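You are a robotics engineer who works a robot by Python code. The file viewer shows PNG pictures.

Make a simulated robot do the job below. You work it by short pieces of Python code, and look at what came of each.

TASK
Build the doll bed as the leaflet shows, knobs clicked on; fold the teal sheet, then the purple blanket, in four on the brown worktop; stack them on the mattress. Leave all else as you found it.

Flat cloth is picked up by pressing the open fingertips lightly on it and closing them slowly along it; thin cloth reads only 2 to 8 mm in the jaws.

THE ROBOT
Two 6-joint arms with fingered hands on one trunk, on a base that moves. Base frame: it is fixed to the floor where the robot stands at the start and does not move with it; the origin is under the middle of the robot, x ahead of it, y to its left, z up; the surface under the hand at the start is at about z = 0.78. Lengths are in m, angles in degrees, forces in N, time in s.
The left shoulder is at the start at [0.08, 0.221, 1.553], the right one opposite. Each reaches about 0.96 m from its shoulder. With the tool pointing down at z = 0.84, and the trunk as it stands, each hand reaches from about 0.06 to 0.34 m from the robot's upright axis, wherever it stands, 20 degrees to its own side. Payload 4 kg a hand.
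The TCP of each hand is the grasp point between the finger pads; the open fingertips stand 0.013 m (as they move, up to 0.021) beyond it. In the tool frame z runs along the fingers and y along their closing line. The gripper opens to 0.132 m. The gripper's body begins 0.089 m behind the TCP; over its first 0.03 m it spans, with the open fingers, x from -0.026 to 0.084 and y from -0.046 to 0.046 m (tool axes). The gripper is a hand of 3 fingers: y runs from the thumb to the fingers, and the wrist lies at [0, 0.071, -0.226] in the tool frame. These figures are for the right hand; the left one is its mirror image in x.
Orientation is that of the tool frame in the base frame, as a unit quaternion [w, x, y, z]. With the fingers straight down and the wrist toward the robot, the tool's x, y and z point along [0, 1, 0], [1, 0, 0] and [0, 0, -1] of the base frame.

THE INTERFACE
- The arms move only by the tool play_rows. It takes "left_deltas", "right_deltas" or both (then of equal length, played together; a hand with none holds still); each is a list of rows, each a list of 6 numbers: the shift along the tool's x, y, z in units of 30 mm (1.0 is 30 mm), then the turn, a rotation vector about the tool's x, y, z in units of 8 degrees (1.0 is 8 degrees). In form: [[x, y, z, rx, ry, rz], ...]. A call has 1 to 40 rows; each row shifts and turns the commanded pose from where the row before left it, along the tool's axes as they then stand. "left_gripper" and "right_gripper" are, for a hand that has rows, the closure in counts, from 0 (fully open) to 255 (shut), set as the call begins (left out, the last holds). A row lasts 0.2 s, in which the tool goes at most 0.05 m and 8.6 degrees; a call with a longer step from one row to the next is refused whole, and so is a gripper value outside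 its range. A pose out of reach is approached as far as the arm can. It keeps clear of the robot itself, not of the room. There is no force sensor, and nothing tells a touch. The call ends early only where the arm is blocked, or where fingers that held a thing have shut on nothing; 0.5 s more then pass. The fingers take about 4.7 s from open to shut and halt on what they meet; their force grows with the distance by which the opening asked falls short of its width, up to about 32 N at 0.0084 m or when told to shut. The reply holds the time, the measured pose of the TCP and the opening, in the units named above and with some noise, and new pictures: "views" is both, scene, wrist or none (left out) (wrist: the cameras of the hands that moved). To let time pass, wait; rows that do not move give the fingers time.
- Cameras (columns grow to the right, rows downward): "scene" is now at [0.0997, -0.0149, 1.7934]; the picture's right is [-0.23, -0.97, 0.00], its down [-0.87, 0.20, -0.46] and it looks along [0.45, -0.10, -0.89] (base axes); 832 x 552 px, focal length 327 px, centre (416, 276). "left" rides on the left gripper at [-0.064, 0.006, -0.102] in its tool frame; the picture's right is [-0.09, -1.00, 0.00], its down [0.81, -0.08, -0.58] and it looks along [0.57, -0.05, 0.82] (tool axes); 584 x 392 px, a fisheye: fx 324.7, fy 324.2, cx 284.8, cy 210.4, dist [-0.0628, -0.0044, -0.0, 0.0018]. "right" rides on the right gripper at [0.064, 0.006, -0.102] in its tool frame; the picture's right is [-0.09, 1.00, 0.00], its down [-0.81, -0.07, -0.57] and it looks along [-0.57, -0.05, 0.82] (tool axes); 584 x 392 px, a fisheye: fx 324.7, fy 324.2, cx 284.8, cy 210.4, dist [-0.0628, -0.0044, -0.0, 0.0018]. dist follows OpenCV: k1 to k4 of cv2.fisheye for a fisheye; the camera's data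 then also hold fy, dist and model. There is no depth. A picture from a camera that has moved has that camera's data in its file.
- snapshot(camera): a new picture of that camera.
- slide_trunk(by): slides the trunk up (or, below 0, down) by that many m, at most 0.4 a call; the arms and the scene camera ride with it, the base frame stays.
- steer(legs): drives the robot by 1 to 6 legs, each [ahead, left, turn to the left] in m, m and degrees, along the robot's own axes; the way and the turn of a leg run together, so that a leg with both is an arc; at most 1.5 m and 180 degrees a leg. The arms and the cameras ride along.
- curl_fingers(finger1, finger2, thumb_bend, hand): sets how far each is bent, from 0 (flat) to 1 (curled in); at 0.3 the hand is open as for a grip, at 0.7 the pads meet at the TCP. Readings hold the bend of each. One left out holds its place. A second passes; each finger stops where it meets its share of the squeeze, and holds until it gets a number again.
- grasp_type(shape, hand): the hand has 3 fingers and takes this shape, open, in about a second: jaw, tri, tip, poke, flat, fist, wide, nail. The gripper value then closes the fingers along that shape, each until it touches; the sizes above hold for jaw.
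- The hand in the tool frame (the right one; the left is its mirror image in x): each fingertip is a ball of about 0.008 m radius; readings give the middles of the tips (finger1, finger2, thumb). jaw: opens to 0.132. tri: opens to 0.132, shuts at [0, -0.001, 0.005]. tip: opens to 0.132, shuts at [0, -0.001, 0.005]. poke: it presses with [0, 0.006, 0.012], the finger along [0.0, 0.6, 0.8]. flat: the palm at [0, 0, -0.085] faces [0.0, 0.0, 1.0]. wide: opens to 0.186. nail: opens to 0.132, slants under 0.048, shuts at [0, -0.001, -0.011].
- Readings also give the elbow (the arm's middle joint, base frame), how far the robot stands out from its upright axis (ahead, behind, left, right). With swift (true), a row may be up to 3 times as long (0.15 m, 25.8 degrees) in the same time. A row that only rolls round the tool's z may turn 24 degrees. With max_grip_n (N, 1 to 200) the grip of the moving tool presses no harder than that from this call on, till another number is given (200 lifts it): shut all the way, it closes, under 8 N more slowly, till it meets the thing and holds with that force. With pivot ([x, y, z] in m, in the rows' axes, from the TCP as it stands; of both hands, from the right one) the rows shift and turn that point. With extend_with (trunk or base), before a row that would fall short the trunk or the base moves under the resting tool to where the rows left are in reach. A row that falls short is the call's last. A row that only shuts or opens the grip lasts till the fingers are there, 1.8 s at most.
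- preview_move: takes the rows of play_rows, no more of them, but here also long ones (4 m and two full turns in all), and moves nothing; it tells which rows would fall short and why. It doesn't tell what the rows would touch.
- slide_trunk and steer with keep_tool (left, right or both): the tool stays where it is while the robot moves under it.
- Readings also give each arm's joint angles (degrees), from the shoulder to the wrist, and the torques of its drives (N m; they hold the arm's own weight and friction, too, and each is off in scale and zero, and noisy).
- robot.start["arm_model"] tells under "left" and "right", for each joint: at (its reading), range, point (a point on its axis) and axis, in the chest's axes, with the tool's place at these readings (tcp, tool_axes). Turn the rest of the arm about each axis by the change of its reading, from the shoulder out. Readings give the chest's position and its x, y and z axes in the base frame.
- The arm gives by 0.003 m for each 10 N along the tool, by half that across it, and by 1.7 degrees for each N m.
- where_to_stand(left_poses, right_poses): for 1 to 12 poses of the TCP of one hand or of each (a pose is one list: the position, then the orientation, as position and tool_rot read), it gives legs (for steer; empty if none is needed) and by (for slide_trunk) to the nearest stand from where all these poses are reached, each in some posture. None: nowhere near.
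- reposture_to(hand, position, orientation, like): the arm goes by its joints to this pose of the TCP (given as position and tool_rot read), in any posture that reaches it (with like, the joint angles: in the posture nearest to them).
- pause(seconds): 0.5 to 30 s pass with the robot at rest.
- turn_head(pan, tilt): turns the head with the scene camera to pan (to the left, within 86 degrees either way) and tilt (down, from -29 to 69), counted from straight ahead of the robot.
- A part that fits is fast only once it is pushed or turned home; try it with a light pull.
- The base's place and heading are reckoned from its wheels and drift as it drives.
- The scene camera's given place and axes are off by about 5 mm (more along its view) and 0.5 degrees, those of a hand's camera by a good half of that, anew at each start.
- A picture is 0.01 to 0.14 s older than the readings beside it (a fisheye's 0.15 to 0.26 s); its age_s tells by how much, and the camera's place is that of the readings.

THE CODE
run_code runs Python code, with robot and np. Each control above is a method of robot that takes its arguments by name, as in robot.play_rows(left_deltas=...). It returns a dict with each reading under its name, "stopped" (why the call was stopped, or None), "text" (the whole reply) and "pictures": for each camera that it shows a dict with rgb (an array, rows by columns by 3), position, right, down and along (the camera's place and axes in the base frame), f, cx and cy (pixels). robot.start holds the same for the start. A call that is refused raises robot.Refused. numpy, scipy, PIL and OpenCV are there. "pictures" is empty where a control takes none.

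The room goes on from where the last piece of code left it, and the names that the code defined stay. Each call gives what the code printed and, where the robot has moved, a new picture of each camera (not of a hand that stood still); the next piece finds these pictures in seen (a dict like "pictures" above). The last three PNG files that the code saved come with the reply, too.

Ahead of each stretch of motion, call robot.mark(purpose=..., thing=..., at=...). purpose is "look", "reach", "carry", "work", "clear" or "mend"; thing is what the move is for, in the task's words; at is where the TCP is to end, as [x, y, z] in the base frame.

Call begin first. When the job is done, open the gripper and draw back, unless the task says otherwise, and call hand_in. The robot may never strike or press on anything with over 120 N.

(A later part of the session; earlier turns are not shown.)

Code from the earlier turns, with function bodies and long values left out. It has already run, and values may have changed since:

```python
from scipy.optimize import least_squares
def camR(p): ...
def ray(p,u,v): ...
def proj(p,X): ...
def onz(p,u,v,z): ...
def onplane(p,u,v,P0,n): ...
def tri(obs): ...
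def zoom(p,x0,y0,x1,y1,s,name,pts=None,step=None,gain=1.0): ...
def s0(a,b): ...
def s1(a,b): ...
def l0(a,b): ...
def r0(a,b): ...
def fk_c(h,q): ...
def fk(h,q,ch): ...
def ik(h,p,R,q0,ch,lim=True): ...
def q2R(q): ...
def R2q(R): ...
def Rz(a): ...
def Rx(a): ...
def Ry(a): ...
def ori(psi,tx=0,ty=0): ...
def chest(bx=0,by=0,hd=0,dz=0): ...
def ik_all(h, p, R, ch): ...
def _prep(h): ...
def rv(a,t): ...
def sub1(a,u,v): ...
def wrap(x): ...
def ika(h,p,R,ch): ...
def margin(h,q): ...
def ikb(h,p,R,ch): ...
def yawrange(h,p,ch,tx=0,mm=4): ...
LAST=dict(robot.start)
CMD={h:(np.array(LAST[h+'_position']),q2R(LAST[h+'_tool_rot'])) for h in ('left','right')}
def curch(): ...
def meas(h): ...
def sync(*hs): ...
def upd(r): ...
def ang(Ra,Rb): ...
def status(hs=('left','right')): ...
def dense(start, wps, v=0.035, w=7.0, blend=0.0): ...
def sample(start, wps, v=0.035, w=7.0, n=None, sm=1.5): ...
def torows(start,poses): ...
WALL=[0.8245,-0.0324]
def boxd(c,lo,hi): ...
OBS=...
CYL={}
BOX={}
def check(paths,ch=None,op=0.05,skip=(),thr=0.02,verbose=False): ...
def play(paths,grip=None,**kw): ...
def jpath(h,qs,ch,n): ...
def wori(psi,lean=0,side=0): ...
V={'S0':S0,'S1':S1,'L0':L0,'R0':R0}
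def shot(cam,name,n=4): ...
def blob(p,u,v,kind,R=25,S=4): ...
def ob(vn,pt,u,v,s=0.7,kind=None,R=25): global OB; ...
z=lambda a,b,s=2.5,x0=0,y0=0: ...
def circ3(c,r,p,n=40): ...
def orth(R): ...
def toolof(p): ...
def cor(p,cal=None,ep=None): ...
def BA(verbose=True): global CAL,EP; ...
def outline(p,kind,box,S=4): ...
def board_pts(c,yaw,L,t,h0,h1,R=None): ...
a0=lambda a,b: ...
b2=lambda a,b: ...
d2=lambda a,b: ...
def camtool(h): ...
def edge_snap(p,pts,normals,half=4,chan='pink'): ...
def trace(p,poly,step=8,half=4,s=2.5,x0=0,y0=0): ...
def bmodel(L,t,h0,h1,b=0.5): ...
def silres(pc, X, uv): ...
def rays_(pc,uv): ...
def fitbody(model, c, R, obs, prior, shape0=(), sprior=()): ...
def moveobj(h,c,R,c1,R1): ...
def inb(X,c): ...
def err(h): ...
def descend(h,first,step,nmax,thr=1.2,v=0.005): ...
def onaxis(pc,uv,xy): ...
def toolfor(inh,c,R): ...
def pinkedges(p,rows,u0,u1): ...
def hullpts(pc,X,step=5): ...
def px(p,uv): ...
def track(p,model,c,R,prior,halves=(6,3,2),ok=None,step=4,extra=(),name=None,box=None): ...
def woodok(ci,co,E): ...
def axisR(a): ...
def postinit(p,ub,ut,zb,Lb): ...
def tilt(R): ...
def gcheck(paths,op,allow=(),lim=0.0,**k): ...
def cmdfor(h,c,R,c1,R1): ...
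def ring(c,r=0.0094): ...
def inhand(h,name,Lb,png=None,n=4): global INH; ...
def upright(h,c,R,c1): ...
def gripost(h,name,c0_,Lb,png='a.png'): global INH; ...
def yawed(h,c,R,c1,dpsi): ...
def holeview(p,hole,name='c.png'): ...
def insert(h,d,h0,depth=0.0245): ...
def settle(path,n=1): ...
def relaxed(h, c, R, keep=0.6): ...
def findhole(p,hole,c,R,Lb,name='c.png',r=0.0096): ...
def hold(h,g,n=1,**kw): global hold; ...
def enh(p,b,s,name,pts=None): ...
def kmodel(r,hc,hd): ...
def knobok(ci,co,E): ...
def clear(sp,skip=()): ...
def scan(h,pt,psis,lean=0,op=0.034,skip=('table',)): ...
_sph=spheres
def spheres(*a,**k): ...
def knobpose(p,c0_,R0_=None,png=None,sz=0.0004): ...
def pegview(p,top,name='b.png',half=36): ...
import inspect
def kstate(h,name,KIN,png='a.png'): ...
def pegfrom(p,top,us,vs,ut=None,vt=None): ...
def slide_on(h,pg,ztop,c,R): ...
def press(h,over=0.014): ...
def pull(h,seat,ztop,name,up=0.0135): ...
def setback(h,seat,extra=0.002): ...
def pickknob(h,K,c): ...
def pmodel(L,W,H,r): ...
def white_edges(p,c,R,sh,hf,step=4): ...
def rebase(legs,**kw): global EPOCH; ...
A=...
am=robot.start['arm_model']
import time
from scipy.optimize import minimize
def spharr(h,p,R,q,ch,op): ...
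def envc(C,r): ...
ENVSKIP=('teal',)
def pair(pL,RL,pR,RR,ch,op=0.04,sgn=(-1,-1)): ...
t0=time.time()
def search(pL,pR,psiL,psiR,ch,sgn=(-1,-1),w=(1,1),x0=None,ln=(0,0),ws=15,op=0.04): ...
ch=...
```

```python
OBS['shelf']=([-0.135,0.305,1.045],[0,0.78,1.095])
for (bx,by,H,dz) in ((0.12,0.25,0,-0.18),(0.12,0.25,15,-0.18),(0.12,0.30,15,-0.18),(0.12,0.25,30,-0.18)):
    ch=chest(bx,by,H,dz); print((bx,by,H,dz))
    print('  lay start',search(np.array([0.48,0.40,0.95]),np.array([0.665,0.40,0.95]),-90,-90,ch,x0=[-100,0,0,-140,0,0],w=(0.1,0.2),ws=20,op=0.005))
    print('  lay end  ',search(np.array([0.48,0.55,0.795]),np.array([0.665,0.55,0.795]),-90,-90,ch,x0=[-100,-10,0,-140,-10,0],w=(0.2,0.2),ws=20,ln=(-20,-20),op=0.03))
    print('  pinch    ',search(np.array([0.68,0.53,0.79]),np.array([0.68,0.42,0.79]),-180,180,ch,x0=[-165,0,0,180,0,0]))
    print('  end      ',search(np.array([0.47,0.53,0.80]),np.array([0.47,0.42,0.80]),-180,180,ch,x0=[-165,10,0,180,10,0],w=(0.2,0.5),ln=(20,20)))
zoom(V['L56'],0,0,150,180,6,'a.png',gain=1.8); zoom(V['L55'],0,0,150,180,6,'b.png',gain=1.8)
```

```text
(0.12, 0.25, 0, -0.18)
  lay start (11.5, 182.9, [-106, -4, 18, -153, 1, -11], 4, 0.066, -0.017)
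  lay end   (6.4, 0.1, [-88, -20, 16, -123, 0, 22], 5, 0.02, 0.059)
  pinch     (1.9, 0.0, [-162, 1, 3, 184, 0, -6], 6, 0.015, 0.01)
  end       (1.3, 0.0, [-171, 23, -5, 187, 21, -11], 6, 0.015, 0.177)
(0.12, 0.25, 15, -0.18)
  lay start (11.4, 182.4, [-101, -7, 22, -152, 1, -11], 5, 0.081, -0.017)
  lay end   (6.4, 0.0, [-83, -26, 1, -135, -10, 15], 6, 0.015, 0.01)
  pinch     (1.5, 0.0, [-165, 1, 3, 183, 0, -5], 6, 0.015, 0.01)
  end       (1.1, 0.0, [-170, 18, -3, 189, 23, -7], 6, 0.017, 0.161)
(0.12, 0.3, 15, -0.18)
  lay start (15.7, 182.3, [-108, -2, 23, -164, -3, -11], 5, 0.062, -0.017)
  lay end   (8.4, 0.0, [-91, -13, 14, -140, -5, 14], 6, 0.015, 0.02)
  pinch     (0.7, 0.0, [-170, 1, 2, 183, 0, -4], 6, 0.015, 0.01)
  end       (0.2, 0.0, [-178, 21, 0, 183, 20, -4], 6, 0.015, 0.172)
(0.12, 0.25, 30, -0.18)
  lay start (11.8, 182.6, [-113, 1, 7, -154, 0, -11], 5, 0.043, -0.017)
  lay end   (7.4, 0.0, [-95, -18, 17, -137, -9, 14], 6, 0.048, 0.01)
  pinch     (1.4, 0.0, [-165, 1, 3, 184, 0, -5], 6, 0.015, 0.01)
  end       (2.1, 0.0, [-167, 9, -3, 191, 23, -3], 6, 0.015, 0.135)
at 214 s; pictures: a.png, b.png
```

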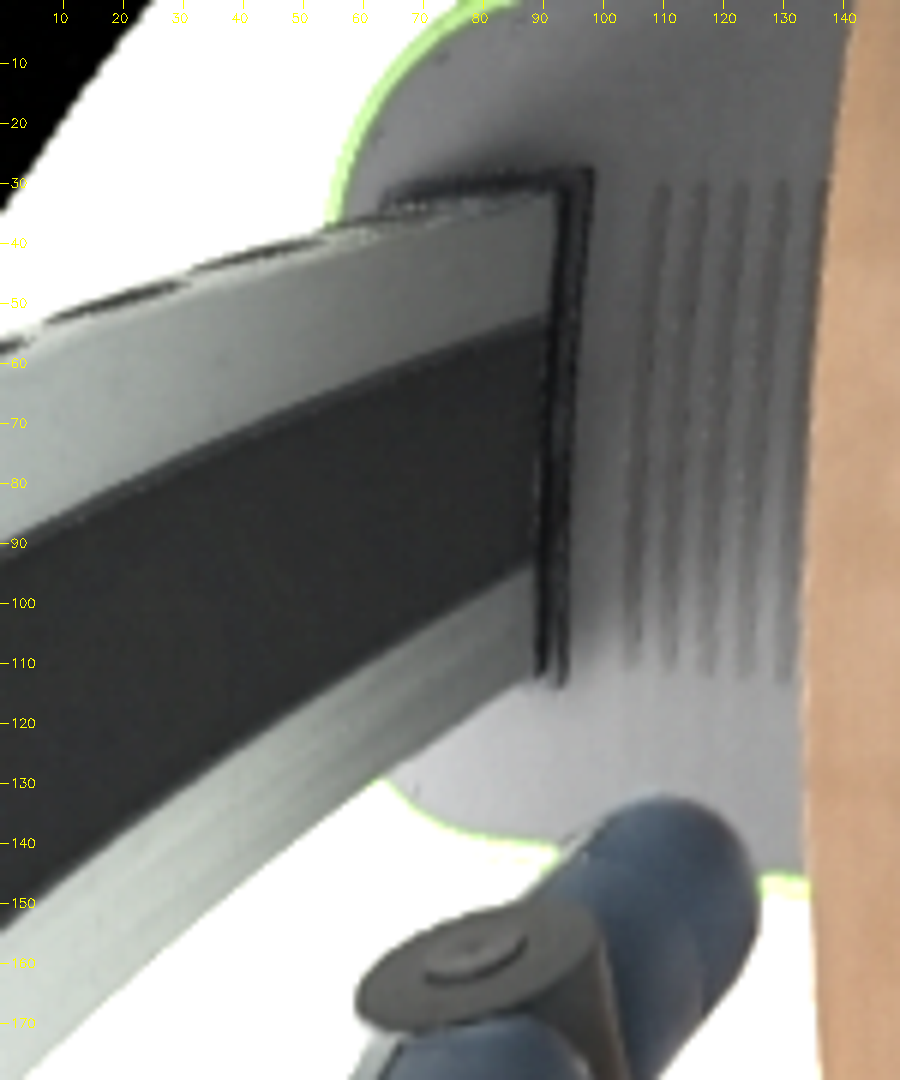

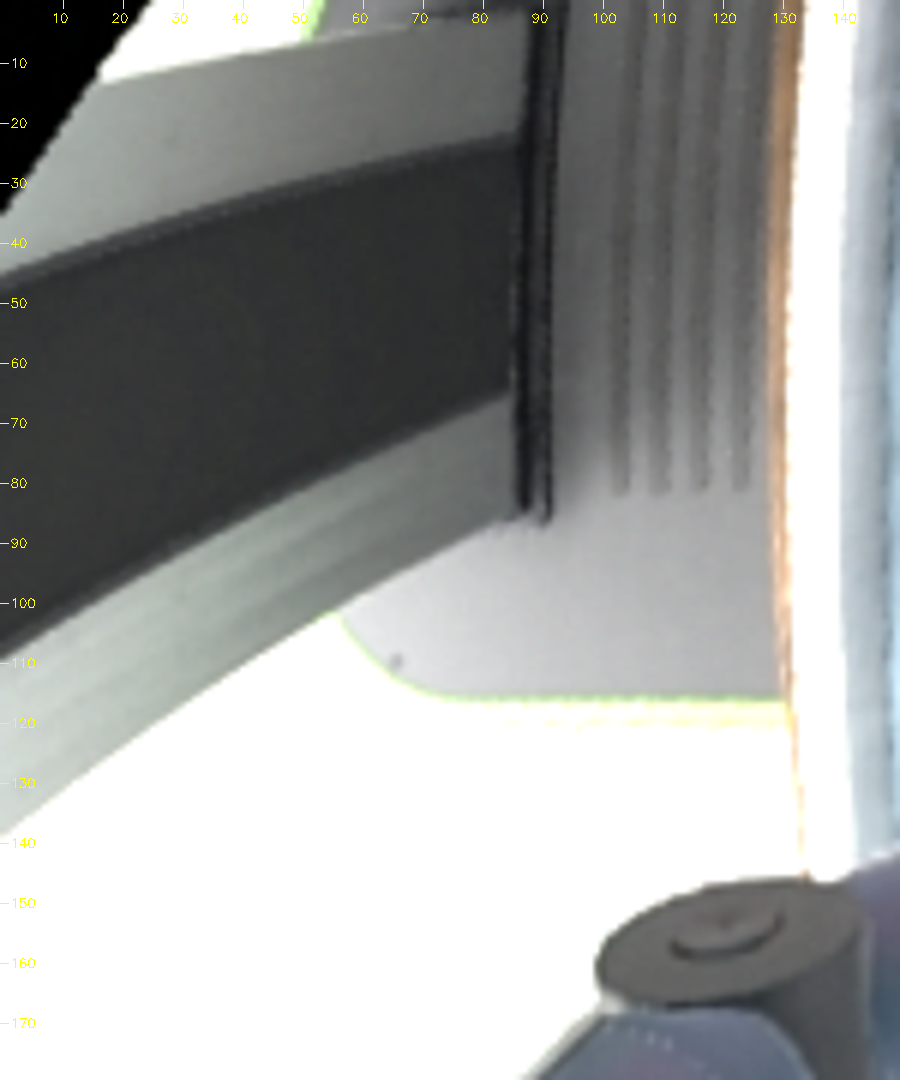

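```python
BOX['pillow']=([0.522,0.058,0.80],[0.622,0.112,0.835])
OBS['teal']=([-0.095,0.025,1.055],[0,0.262,1.22]); OBS['purple']=([-0.095,-0.235,1.045],[0,0.008,1.22])
OBS['rail']=([-0.088,-0.275,1.19],[0,0.295,1.225])
PL,QL=CMD['left']; PR,QR=CMD['right']
mL=(np.array([0.625,0.262,1.125]),ori(-174,18,0)); mR=(np.array([0.645,0.005,1.135]),ori(176,18,0))
pl=[(PL,QL)]*3+sample(CMD['left'],[(PL+[0,0,0.02],QL,0.015),(PL+[0,0,0.125],QL),(np.array([0.595,0.17,1.04]),ori(-176,8,0)),mL],v=0.042)
pr=sample(CMD['right'],[(np.array([0.645,-0.21,0.97]),ori(150,4,0)),mR],v=0.03,n=len(pl))
pl=settle(pl,2); pr=settle(pr,2)
gcheck({'left':pl,'right':pr},op={'left':0.11,'right':0.045},allow=('pillow',),lim=0.003)
robot.mark(purpose='clear',thing='pillow',at=[0.572,0.085,0.95])
play({'left':pl[:7],'right':pr[:7]},grip={'left':45,'right':165}); print(LAST['left_opening'])
robot.mark(purpose='reach',thing='teal sheet on the rail',at=[0.728,0.232,1.213])
play({'left':pl[7:],'right':pr[7:]},grip={'left':165}); status()
a=shot('left','L60',4); b=shot('right','R39',4); s=shot('scene','S9',4)
zoom(a,0,0,584,392,2,'a.png'); zoom(b,0,0,584,392,2,'b.png'); zoom(s,420,300,580,410,7,'c.png')
```

```text
left 17 rows; joint margin ((11.6), 14, array([ -22.,    2.,    0.,  134.,  -24.,  -82., -160.])) max step 6 | near: {'teal': (0.019, 'tip', 16), 'pillow': (0.005, 'tip', 0), 'post1': (0.012, 'knuckle', 0), 'hb': (0.012, 'knuckle', 0), 'bed': (0.007, 'tip', 2)}
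right 17 rows; joint margin ((5.5), 14, array([ -16.,    4.,    0.,  133.,  -17.,  -81., -166.])) max step 5 | near: {}
hand-hand (0.08, 7, 'wrist', 'arm')
0.1096
t 219.2 stopped None chest [0.1218, 0.1472, 1.4732]
  left [0.625  0.2577 1.1248] err mm [ 0.  -4.3 -0.2] rot err [ 0.41 -0.06 -0.27] open 0.0456 q [-23.6, 1.4, 0.0, 134.4, -25.0, -82.1, -160.1] tq [-1.51, 9.87, -0.2, 5.94, -0.17, 0.74, 0.02]
  right [0.6455 0.003  1.1366] err mm [ 0.5 -2.   1.6] rot err [ 0.16 -0.09 -0.16] open 0.0454 q [-15.7, 3.6, 0.0, 134.3, -16.8, -81.7, -166.6] tq [0.35, 9.3, -0.2, 4.92, -0.29, 0.97, -0.08]
at 219 s; pictures: scene, right, left, a.png, b.png, c.png
```

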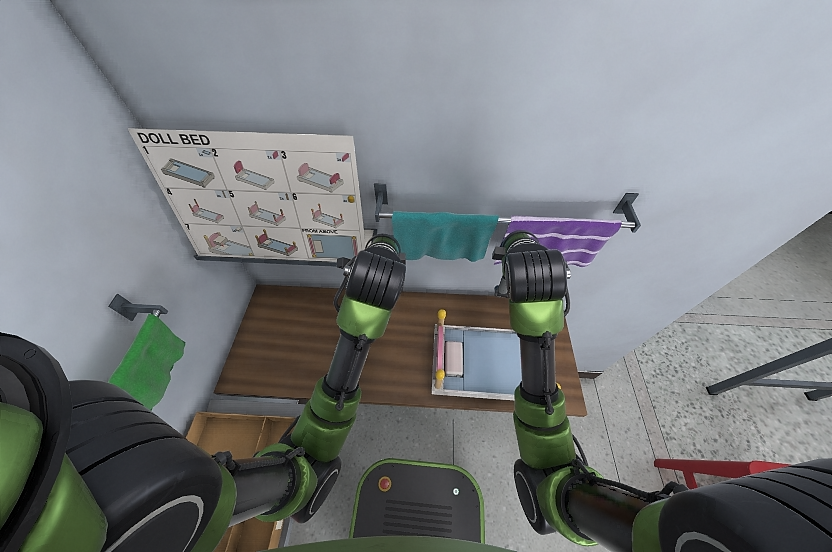

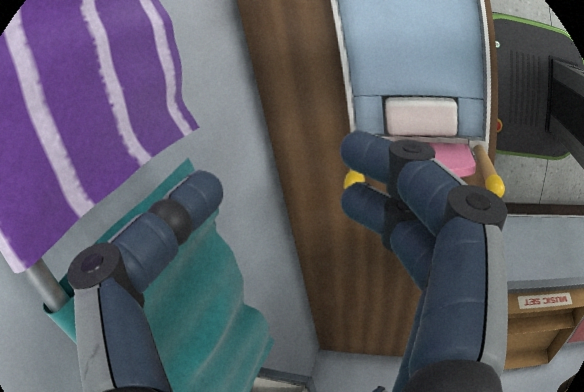

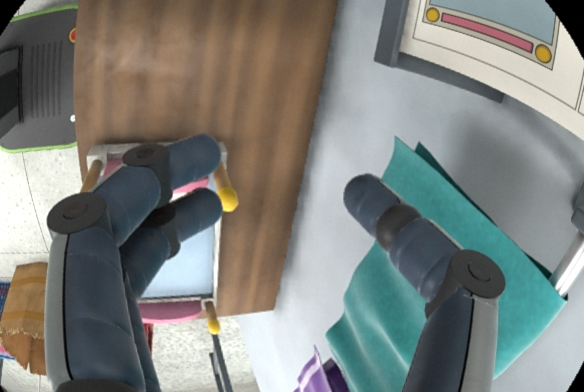

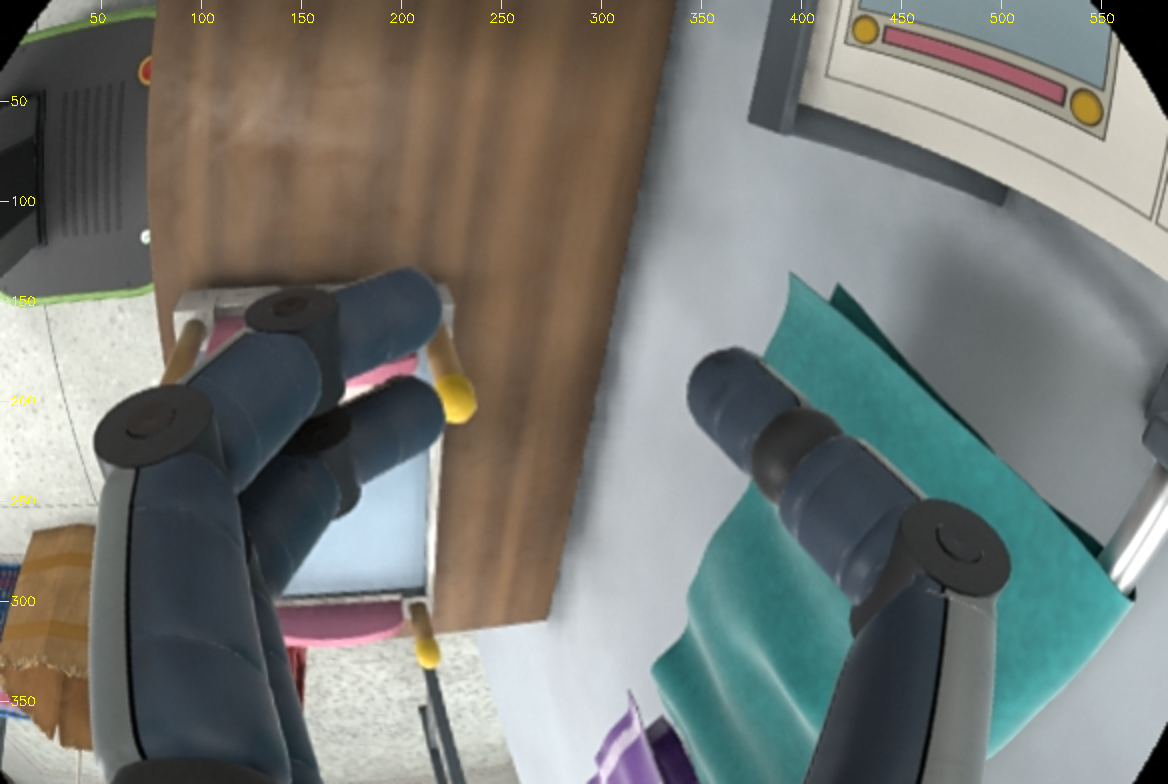

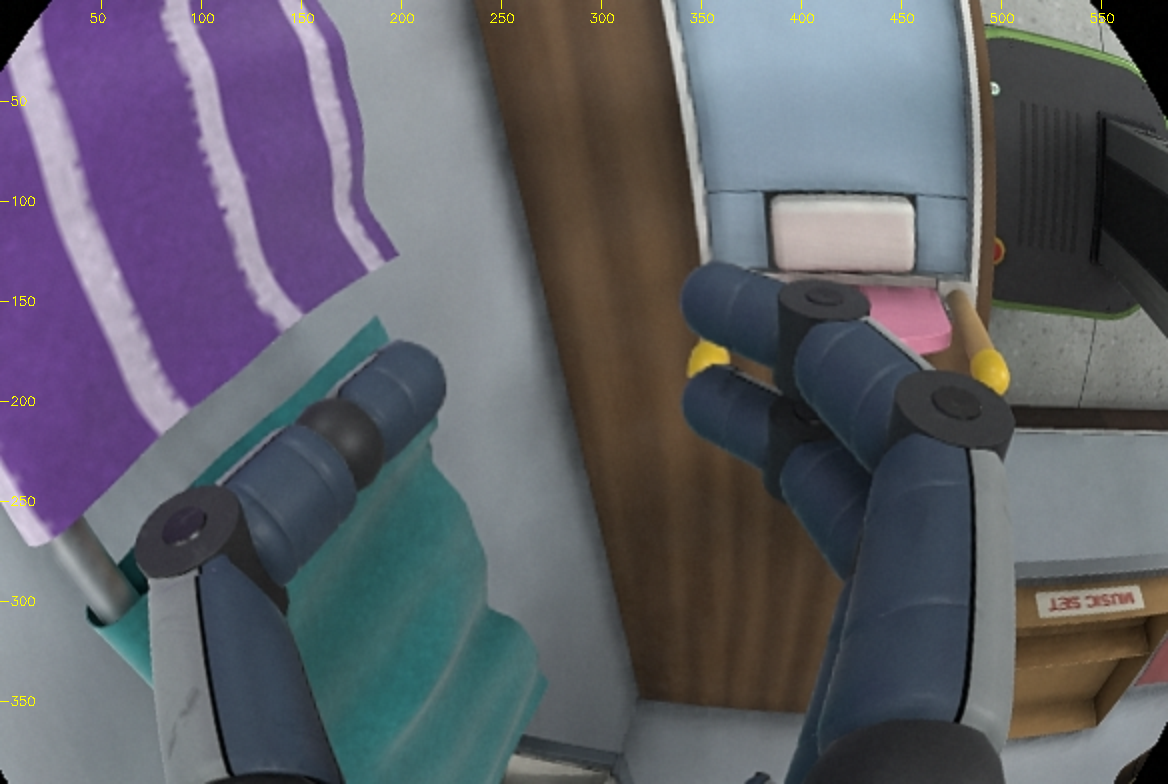

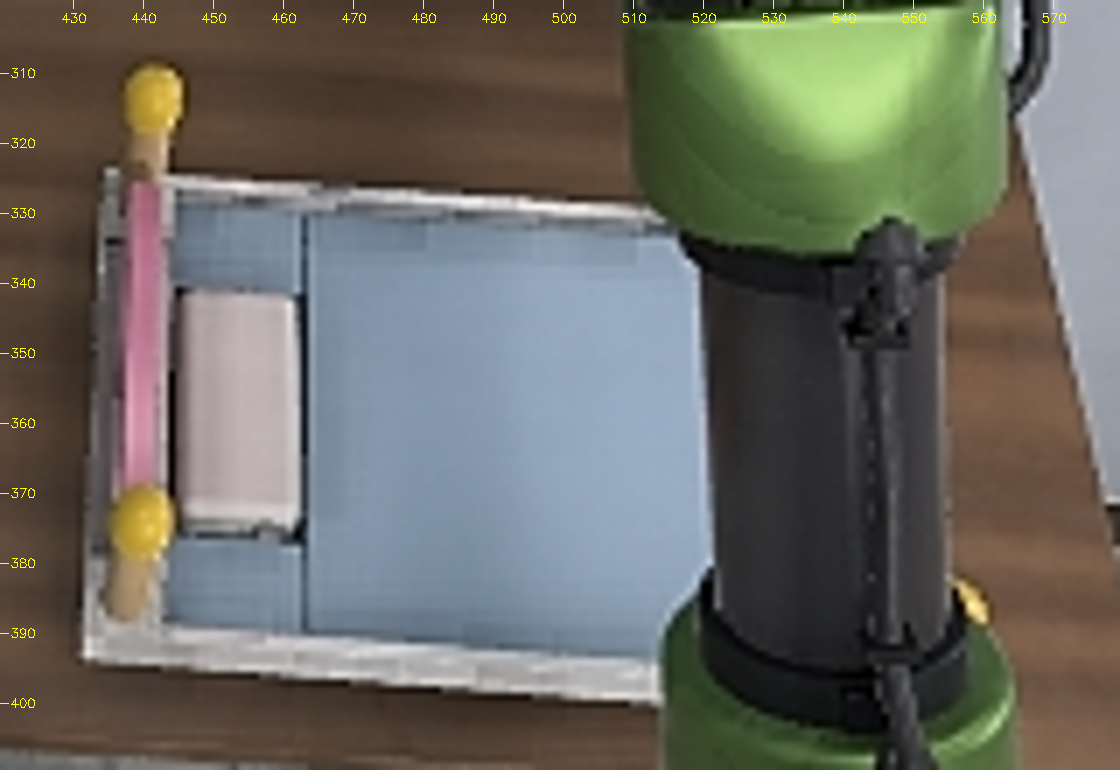

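```python
zoom(a,520,200,584,330,8,'a.png'); zoom(b,0,230,100,340,9,'b.png')
pa,pb=cor(a),cor(b)
F,r_=tri([(pa,394.3,135.5),(cor(V['S8']),*z(118,335,4,365,175)),(cor(V['S7']),*z(145,339,4,300,170))]); print('front L',F,r_)
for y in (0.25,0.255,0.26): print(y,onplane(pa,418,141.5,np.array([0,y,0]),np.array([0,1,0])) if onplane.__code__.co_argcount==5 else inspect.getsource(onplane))
for y in (0.022,0.028,0.034): print(y,onplane(pb,188,158.3,np.array([0,y,0]),np.array([0,1,0])))
print(tri([(pb,199,127.5),(cor(V['S8']),*z(517,358,4,365,175)),(cor(V['S7']),*z(541,360,4,300,170)),(pa,313.5,344.5)]))
print(tri([(pb,188,158.3),(cor(V['S7']),425.5,253.5)]))
print(tri([(pb,272.5,341),(pa,394.3,135.5)]))
```

```text
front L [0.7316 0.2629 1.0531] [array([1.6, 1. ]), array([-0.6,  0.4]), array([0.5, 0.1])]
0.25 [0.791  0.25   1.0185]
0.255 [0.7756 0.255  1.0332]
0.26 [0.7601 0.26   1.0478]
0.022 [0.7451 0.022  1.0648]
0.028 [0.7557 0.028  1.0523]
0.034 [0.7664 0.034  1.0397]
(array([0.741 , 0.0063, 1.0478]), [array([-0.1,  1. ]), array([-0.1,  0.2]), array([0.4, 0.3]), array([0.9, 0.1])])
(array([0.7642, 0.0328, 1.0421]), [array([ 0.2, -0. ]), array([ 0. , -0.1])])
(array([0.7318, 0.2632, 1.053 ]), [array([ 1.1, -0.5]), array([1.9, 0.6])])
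at 219 s; pictures: a.png, b.png
```

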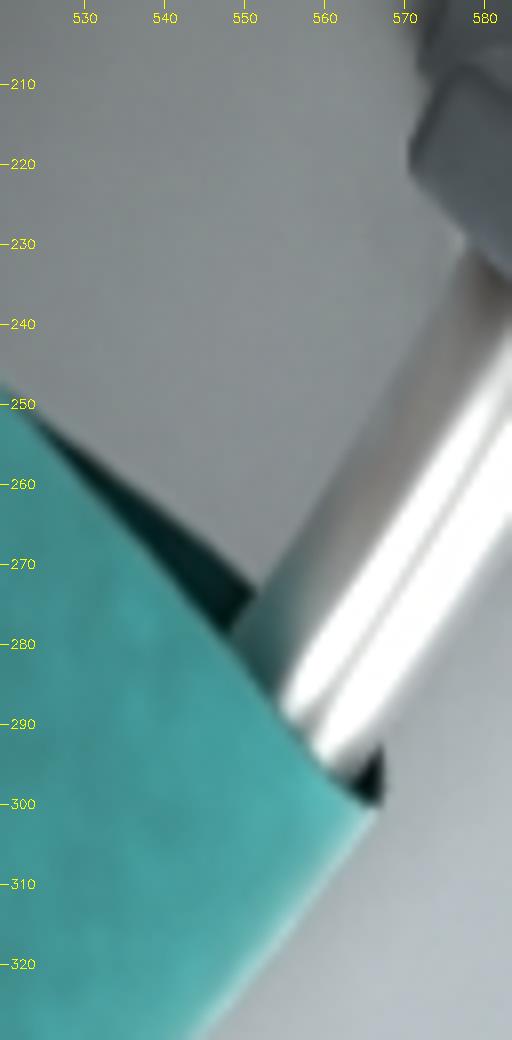

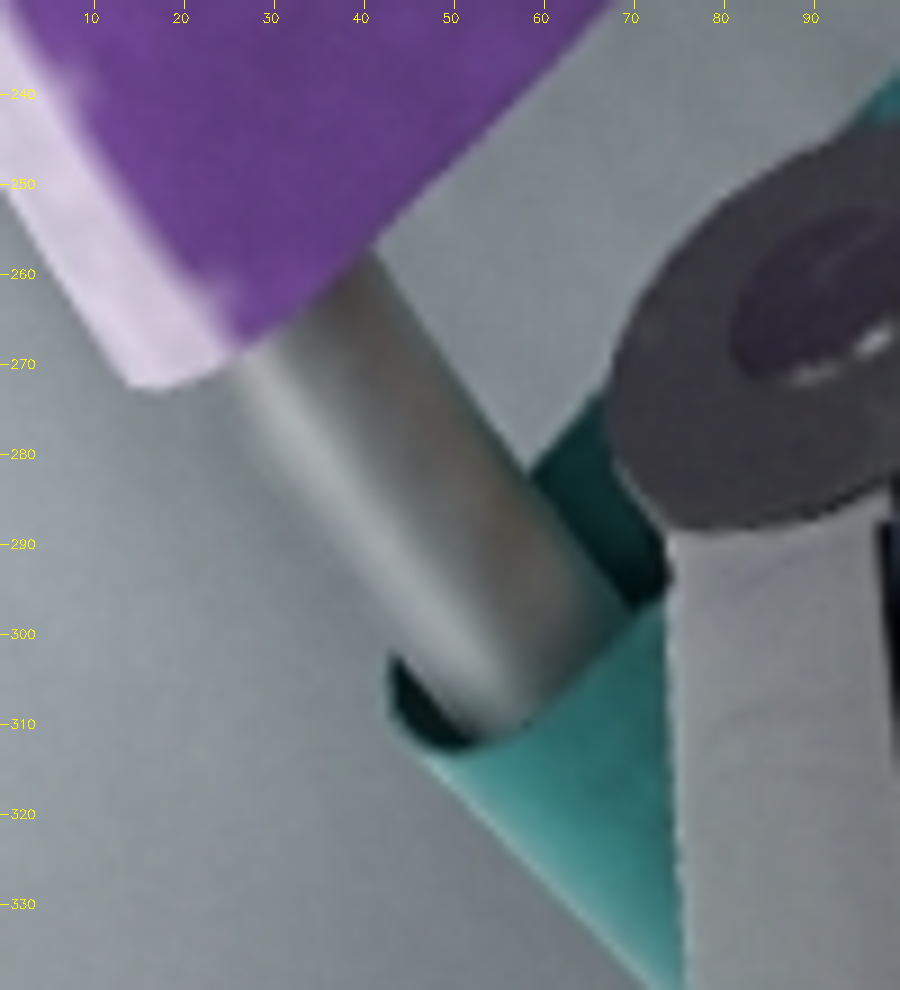

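```python
def railres(x,obs):
    # x: x0,z0 at y=0, slope dx/dy, radius ; obs: (view,u,v,side) silhouette points, side 0 = centre
    o=[]; a0=np.array([x[0],0,x[1]]); d=np.array([x[2],1,0]); d/=np.linalg.norm(d)
    for pc,u,v,sd in obs:
        r_=ray(pc,u,v); n=np.cross(d,r_); n/=np.linalg.norm(n); n*=np.sign(n[2]); dist=np.linalg.norm(np.cross(pc['position']-a0,d))
        o.append((n@(pc['position']-a0)-sd*x[3])/dist*325)
    return np.r_[o,(x[2]+0.033)/0.004]
s7,s8=cor(V['S7']),cor(V['S8'])
ROBS=[(pa,551.3,273.5,-1),(pa,577.7,230,-1),(pa,567,292,1),(pa,583,265,1),(pb,41,257.5,-1),(pb,58.3,282,-1),(pb,69.5,296.5,-1),(pb,44,301.5,1),(pb,23.5,272,1)]+[(s8,*z(*A[k][1],4,365,175),0) for k in ('railL','tealL','tealR','purL','purR','railR')]+[(s7,*z(*A[k][0],4,300,170),0) for k in ('railL','tealL','tealR','purL','purR','railR')]
sol=least_squares(railres,[0.74,1.207,-0.033,0.005],args=(ROBS,),x_scale=0.001); RAIL=sol.x; print(RAIL,np.round(sol.fun,1))
def railpt(y): return np.array([RAIL[0]+RAIL[2]*y,y,RAIL[1]])
def yon(pc,u,v):
    ys=np.linspace(-0.3,0.3,1201); uv=proj(pc,np.array([railpt(y) for y in ys])); return ys[np.argmin(np.linalg.norm(uv-[u,v],axis=1))]
print('teal L',yon(pa,556,287),yon(s8,*z(114,163,4,365,175)),'teal R',yon(pb,59,301),yon(s8,*z(536,180,4,365,175)),'pur L',yon(pb,33,262),yon(s8,*z(588,182,4,365,175)),'pur R',yon(s8,*z(1028,199,4,365,175)),yon(s7,*z(999,201,4,300,170)))
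for ln in (0,5,10,15):
  for h,y,psi in (('left',0.236,-178),('right',0.05,182)):
    for d in (0,0.045):
        R_=ori(psi,ln,0); p_=railpt(y)-R_@np.array([0,0,0.005+d]); q=ikb(h,p_,R_,curch()); b_=clear(spheres(h,p_,R_,q,curch(),0.04),('teal','purple','rail'))
        print(ln,h,d,np.round(q),round(margin(h,q)),{k:(round(float(v[0]),3),v[1]) for k,v in b_.items() if v[0]<0.03})
```

```text
[ 0.7497  1.1996 -0.0353  0.0066] [-0.9 -0.7  0.8 -1.6  1.1  0.5  0.1  1.1 -0.1 -0.2 -0.2 -0.2 -0.2 -0.   0.  -0.2 -0.2 -0.2 -0.2 -0.5 -0.4 -0.6]
teal L 0.25700000000000006 0.2565 teal R 0.028000000000000025 0.024500000000000022 pur L 0.0025000000000000022 -0.003500000000000003 pur R -0.2395 -0.236
0 left 0 [ -16.   35.    0.  106.  -12. -102. -169.] 3 {'wall': (0.005, 'knuckle'), 'leaf': (-0.003, 'cam')}
0 left 0.045 [ -16.   40.    0.  106.  -12. -107. -170.] 2 {'wall': (0.005, 'knuckle'), 'leaf': (-0.003, 'cam')}
0 right 0 [ -14.   35.    0.  105.   -8. -101. -172.] 0 {'wall': (0.004, 'knuckle')}
0 right 0.045 [ -14.   40.    0.  105.   -8. -106. -173.] -1 {'wall': (0.004, 'knuckle')}
5 left 0 [ -17.   32.    0.  110.  -13.  -98. -169.] 3 {'wall': (0.01, 'knuckle'), 'leaf': (-0.002, 'cam')}
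5 left 0.045 [ -17.   37.    0.  111.  -14. -104. -170.] 2 {'wall': (0.014, 'knuckle'), 'leaf': (-0.002, 'cam')}
5 right 0 [ -15.   33.    0.  109.   -9.  -97. -172.] 0 {'wall': (0.009, 'knuckle')}
5 right 0.045 [ -15.   37.    0.  110.   -9. -103. -173.] -1 {'wall': (0.013, 'knuckle')}
10 left 0 [ -17.   29.    0.  113.  -15.  -94. -168.] 4 {'wall': (0.015, 'knuckle'), 'leaf': (-0.002, 'cam')}
10 left 0.045 [ -18.   34.    0.  115.  -15. -101. -170.] 2 {'wall': (0.023, 'knuckle'), 'leaf': (-0.002, 'cam')}
10 right 0 [ -15.   30.    0.  113.  -10.  -93. -172.] 0 {'wall': (0.014, 'knuckle')}
10 right 0.045 [ -15.   34.    0.  115.  -10. -100. -173.] -1 {'wall': (0.022, 'knuckle')}
15 left 0 [ -18.   26.    0.  116.  -16.  -89. -168.] 4 {'wall': (0.02, 'knuckle'), 'leaf': (-0.002, 'cam')}
15 left 0.045 [ -19.   31.    0.  119.  -17.  -97. -170.] 2 {'leaf': (-0.001, 'cam')}
15 right 0 [ -16.   27.    0.  116.  -11.  -88. -172.] 0 {'wall': (0.02, 'knuckle')}
15 right 0.045 [ -16.   31.    0.  119.  -12.  -96. -173.] -1 {}
at 219 s; pictures: none, as the robot has not moved
```

```python
OBS['leaf']=([-0.12,0.32,1.09],[0,0.76,1.18]); OBS['leaf2']=([-0.09,0.32,1.18],[0,0.76,1.26]); OBS['leaf3']=([-0.06,0.32,1.26],[0,0.76,1.39])
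OBS['rail']=([-0.078,-0.275,1.19],[0,0.295,1.21]); OBS['teal']=([-0.09,0.025,1.045],[0,0.262,1.21]); OBS['purple']=([-0.09,-0.24,1.04],[0,0.008,1.21])
RrL=ori(-175,12,3); RrR=ori(177,12,-3)
print(RrL[:,2],RrR[:,2])
yL,yR=0.257-0.023,0.027+0.023
gL=railpt(yL)-RrL@np.array([0,0,0.005]); gR=railpt(yR)-RrR@np.array([0,0,0.005])
hL=gL-RrL[:,2]*0.035; hR=gR-RrR[:,2]*0.035
pl=sample(CMD['left'],[(np.array([0.665,0.245,1.235]),RrL),(hL+[-0.015,0,0.003],RrL),(hL,RrL,0.02)],v=0.04)
pr=sample(CMD['right'],[(np.array([0.675,0.04,1.235]),RrR),(hR+[-0.015,0,0.003],RrR),(hR,RrR,0.02)],v=0.04,n=len(pl))
pl=settle(pl,2); pr=settle(pr,2)
gcheck({'left':pl,'right':pr},op=0.045,lim=0.003)
play({'left':pl,'right':pr}); status()
a2=shot('left','L61',4); b2=shot('right','R40',4)
pts=np.array([railpt(y) for y in np.arange(-0.1,0.3,0.01)])
zoom(a2,130,0,450,300,3.4,'a.png',proj(cor(a2),pts)); zoom(b2,130,0,450,300,3.4,'b.png',proj(cor(b2),pts))
```

```text
[ 0.2114 -0.034  -0.9768] [ 0.2101  0.0414 -0.9768]
left 9 rows; joint margin ((5.2), 3, array([ -19.,   24.,    0.,  129.,  -17., -102., -167.])) max step 7 | near: {'teal': (0.015, 'tip', 8)}
right 9 rows; joint margin ((3.3), 3, array([ -16.,   25.,    0.,  128.,  -13., -101., -169.])) max step 7 | near: {'teal': (0.015, 'tip', 8)}
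hand-hand (0.099, 8, 'wrist', 'wrist')
t 221.0 stopped None chest [0.1231, 0.1472, 1.4732]
  left [0.7328 0.2299 1.2383] err mm [-0.1 -5.5 -0.4] rot err [ 0.47  0.2  -0.4 ] open 0.0456 q [-18.3, 31.3, 0.0, 117.7, -16.1, -98.4, -166.4] tq [-0.17, 18.35, -0.38, 4.38, -0.1, 0.61, -0.06]
  right [0.7397 0.0453 1.2404] err mm [ 0.2 -3.   1.7] rot err [ 0.1  -0.11 -0.16] open 0.0454 q [-15.1, 31.4, 0.0, 117.9, -12.2, -97.8, -168.3] tq [0.63, 17.93, -0.54, 3.71, 0.01, 1.04, -0.05]
at 221 s; pictures: scene, right, left, a.png, b.png
```

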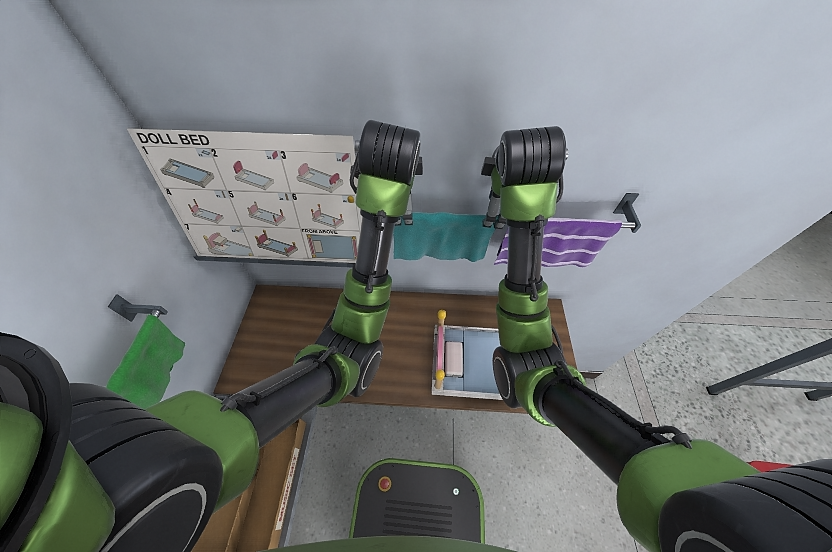

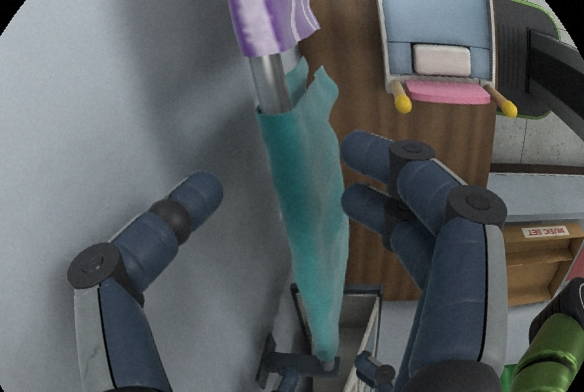

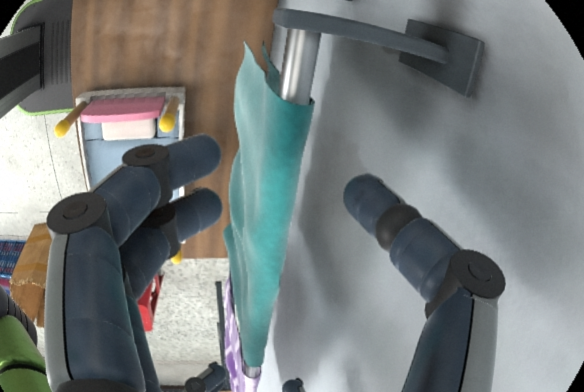

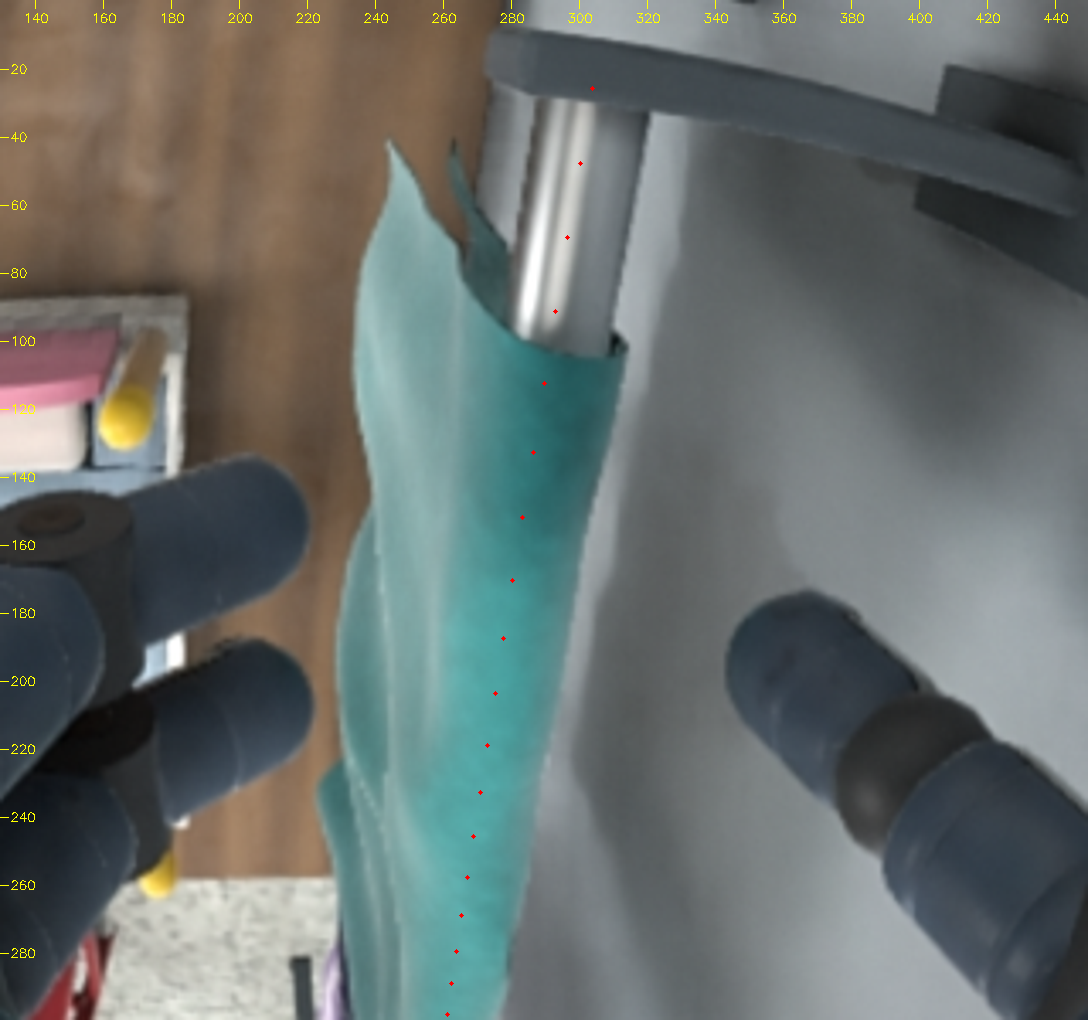

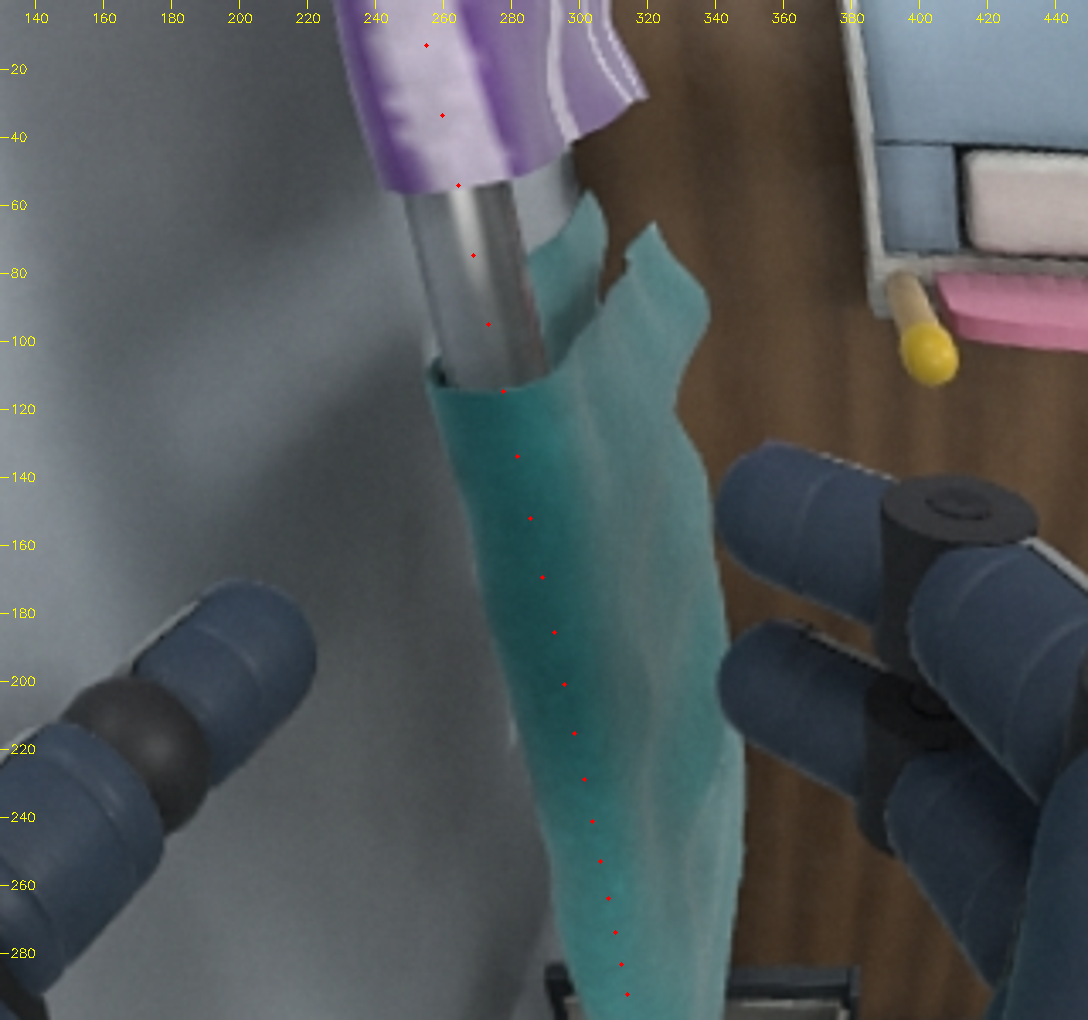

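```python
pa2,pb2=cor(a2),cor(b2)
def railres2(x):
    o=list(railres(x,ROBS)); a0=np.array([x[0],0,x[1]]); d=np.array([x[2],1,0]); d/=np.linalg.norm(d)
    for pc,u,v,sd in [(pa2,286.5,29,-1),(pa2,320.5,33,1),(pa2,279,95,-1),(pa2,309.5,100,1),(pb2,248.5,57,1),(pb2,280,53,-1),(pb2,261,111,1),(pb2,291,108,-1)]:
        r_=ray(pc,u,v); n=np.cross(d,r_); n/=np.linalg.norm(n); n*=np.sign(n[0]); dist=np.linalg.norm(np.cross(pc['position']-a0,d)); o.append((n@(pc['position']-a0)-sd*x[3])/dist*325)
    return np.array(o)
sol=least_squares(railres2,RAIL,x_scale=0.001); RAIL=sol.x; print(RAIL,np.round(sol.fun,1))
def ytop(pc,u,v):
    ys=np.linspace(-0.3,0.3,1201); uv=proj(pc,np.array([railpt(y)+[0,0,0.009] for y in ys])); return ys[np.argmin(np.abs(uv[:,1]-v)+0.1*np.abs(uv[:,0]-u))]
eL,eR=ytop(pa2,297,104),ytop(pb2,273,115); print(eL,eR)
yL,yR=eL-0.023,eR+0.023
pl,pr={},{}
PA={}
for h,y,R_ in (('left',yL,RrL),('right',yR,RrR)):
    g=railpt(y)-R_@np.array([0,0,0.005-0.0015])-err(h)[0]/1000; PA[h]=sample(CMD[h],[(g,R_,0.012)],sm=1,n=4)
gcheck(PA,op=0.045,allow=('teal','rail'),lim=0.003)
play(PA); print(err('left'),err('right'))
hold(['left','right'],255,3,max_grip_n=6); print(LAST['time'],LAST['stopped'],LAST['left_opening'],LAST['right_opening'],LAST['left_fingertips'],LAST['right_fingertips'],err('left'),err('right'))
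```

```text
[ 0.7499  1.1996 -0.0339  0.0067] [-0.8 -0.6  0.6 -1.8  1.3  0.8  0.3  0.9 -0.4 -0.4 -0.3 -0.2 -0.2  0.   0.1 -0.4 -0.4 -0.2 -0.2 -0.4 -0.4 -0.2 -1.3 -0.4  1.3  0.9  0.1 -0.4  0.2 -0.4]
0.25700000000000006 0.026500000000000024
left 4 rows; joint margin ((6.1), 0, array([ -17.,   31.,    0.,  117.,  -15.,  -97., -166.])) max step 2 | near: {'wall': (0.016, 'knuckle', 3), 'teal': (-0.012, 'tip', 3), 'rail': (-0.012, 'tip', 3)}
right 4 rows; joint margin ((4.0), 0, array([ -15.,   31.,    0.,  116.,  -12.,  -96., -168.])) max step 2 | near: {'wall': (0.016, 'knuckle', 3), 'teal': (-0.014, 'tip', 3), 'rail': (-0.014, 'tip', 3)}
hand-hand (0.096, 3, 'wrist', 'wrist')
(array([ 0.3, -3.5, -2. ]), array([ 0.41,  0.28, -0.4 ])) (array([ 1.9, -3.6,  0. ]), array([ 0.04, -0.03, -0.21]))
225.0 None 0.0063 0.0084 [[-0.0121, 0.0118, 0.0069], [0.0121, 0.0129, 0.0071], [0.0, -0.0156, 0.0042]] [[0.0116, 0.0126, 0.0069], [-0.0124, 0.0166, 0.0076], [-0.001, -0.0152, 0.0043]] (array([-0.8, -3.8, -1.1]), array([ 0.44,  0.31, -0.42])) (array([ 0.9, -3.6,  0.3]), array([ 0.1 , -0.04, -0.12]))
at 225 s; pictures: scene, right, left
```

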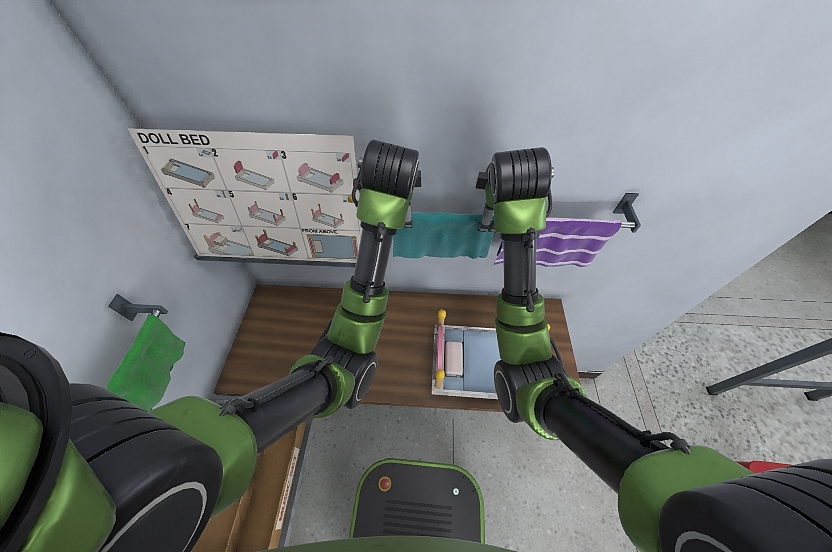

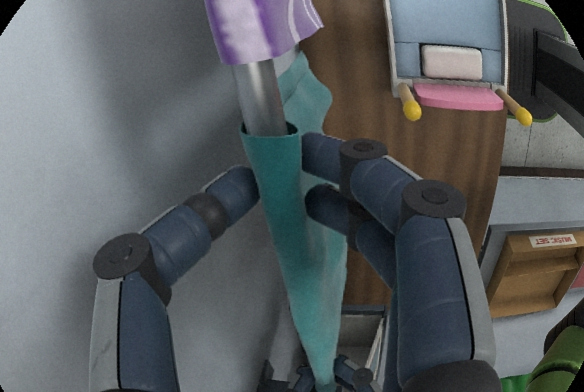

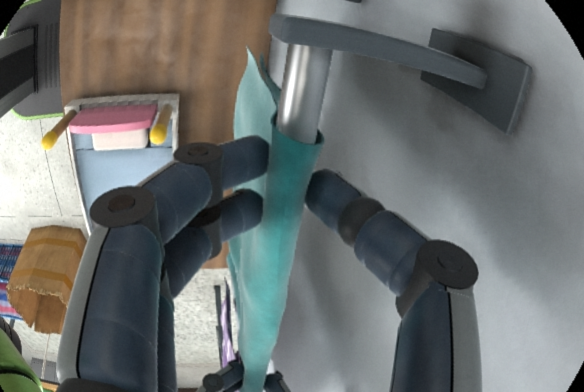

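```python
robot.mark(purpose='carry',thing='teal sheet off the rail',at=[0.735,0.235,1.235])
PA={h:sample(CMD[h],[(CMD[h][0]-CMD[h][1][:,2]*0.026,CMD[h][1],0.003)],sm=0.5) for h in ('left','right')}
play(PA); print(LAST['time'],LAST['stopped'],LAST['left_opening'],LAST['right_opening'],LAST['left_fingertips'],LAST['right_fingertips'],err('left'),err('right'))
a=shot('left','L62',2); b=shot('right','R41',2)
zoom(a,170,40,420,280,4,'a.png'); zoom(b,170,40,420,280,4,'b.png')
```

```text
227.8 None 0.0032 0.0034 [[-0.0121, 0.0062, 0.0041], [0.0117, 0.0052, 0.0042], [0.0003, -0.0075, 0.0023]] [[0.0124, 0.0057, 0.0044], [-0.0116, 0.0066, 0.0037], [0.0003, -0.0078, 0.0025]] (array([ 0.7, -3.9, -2.2]), array([ 0.43,  0.27, -0.41])) (array([ 2.3, -4. , -0.2]), array([ 0.08,  0.1 , -0.15]))
at 228 s; pictures: scene, right, left, a.png, b.png
```

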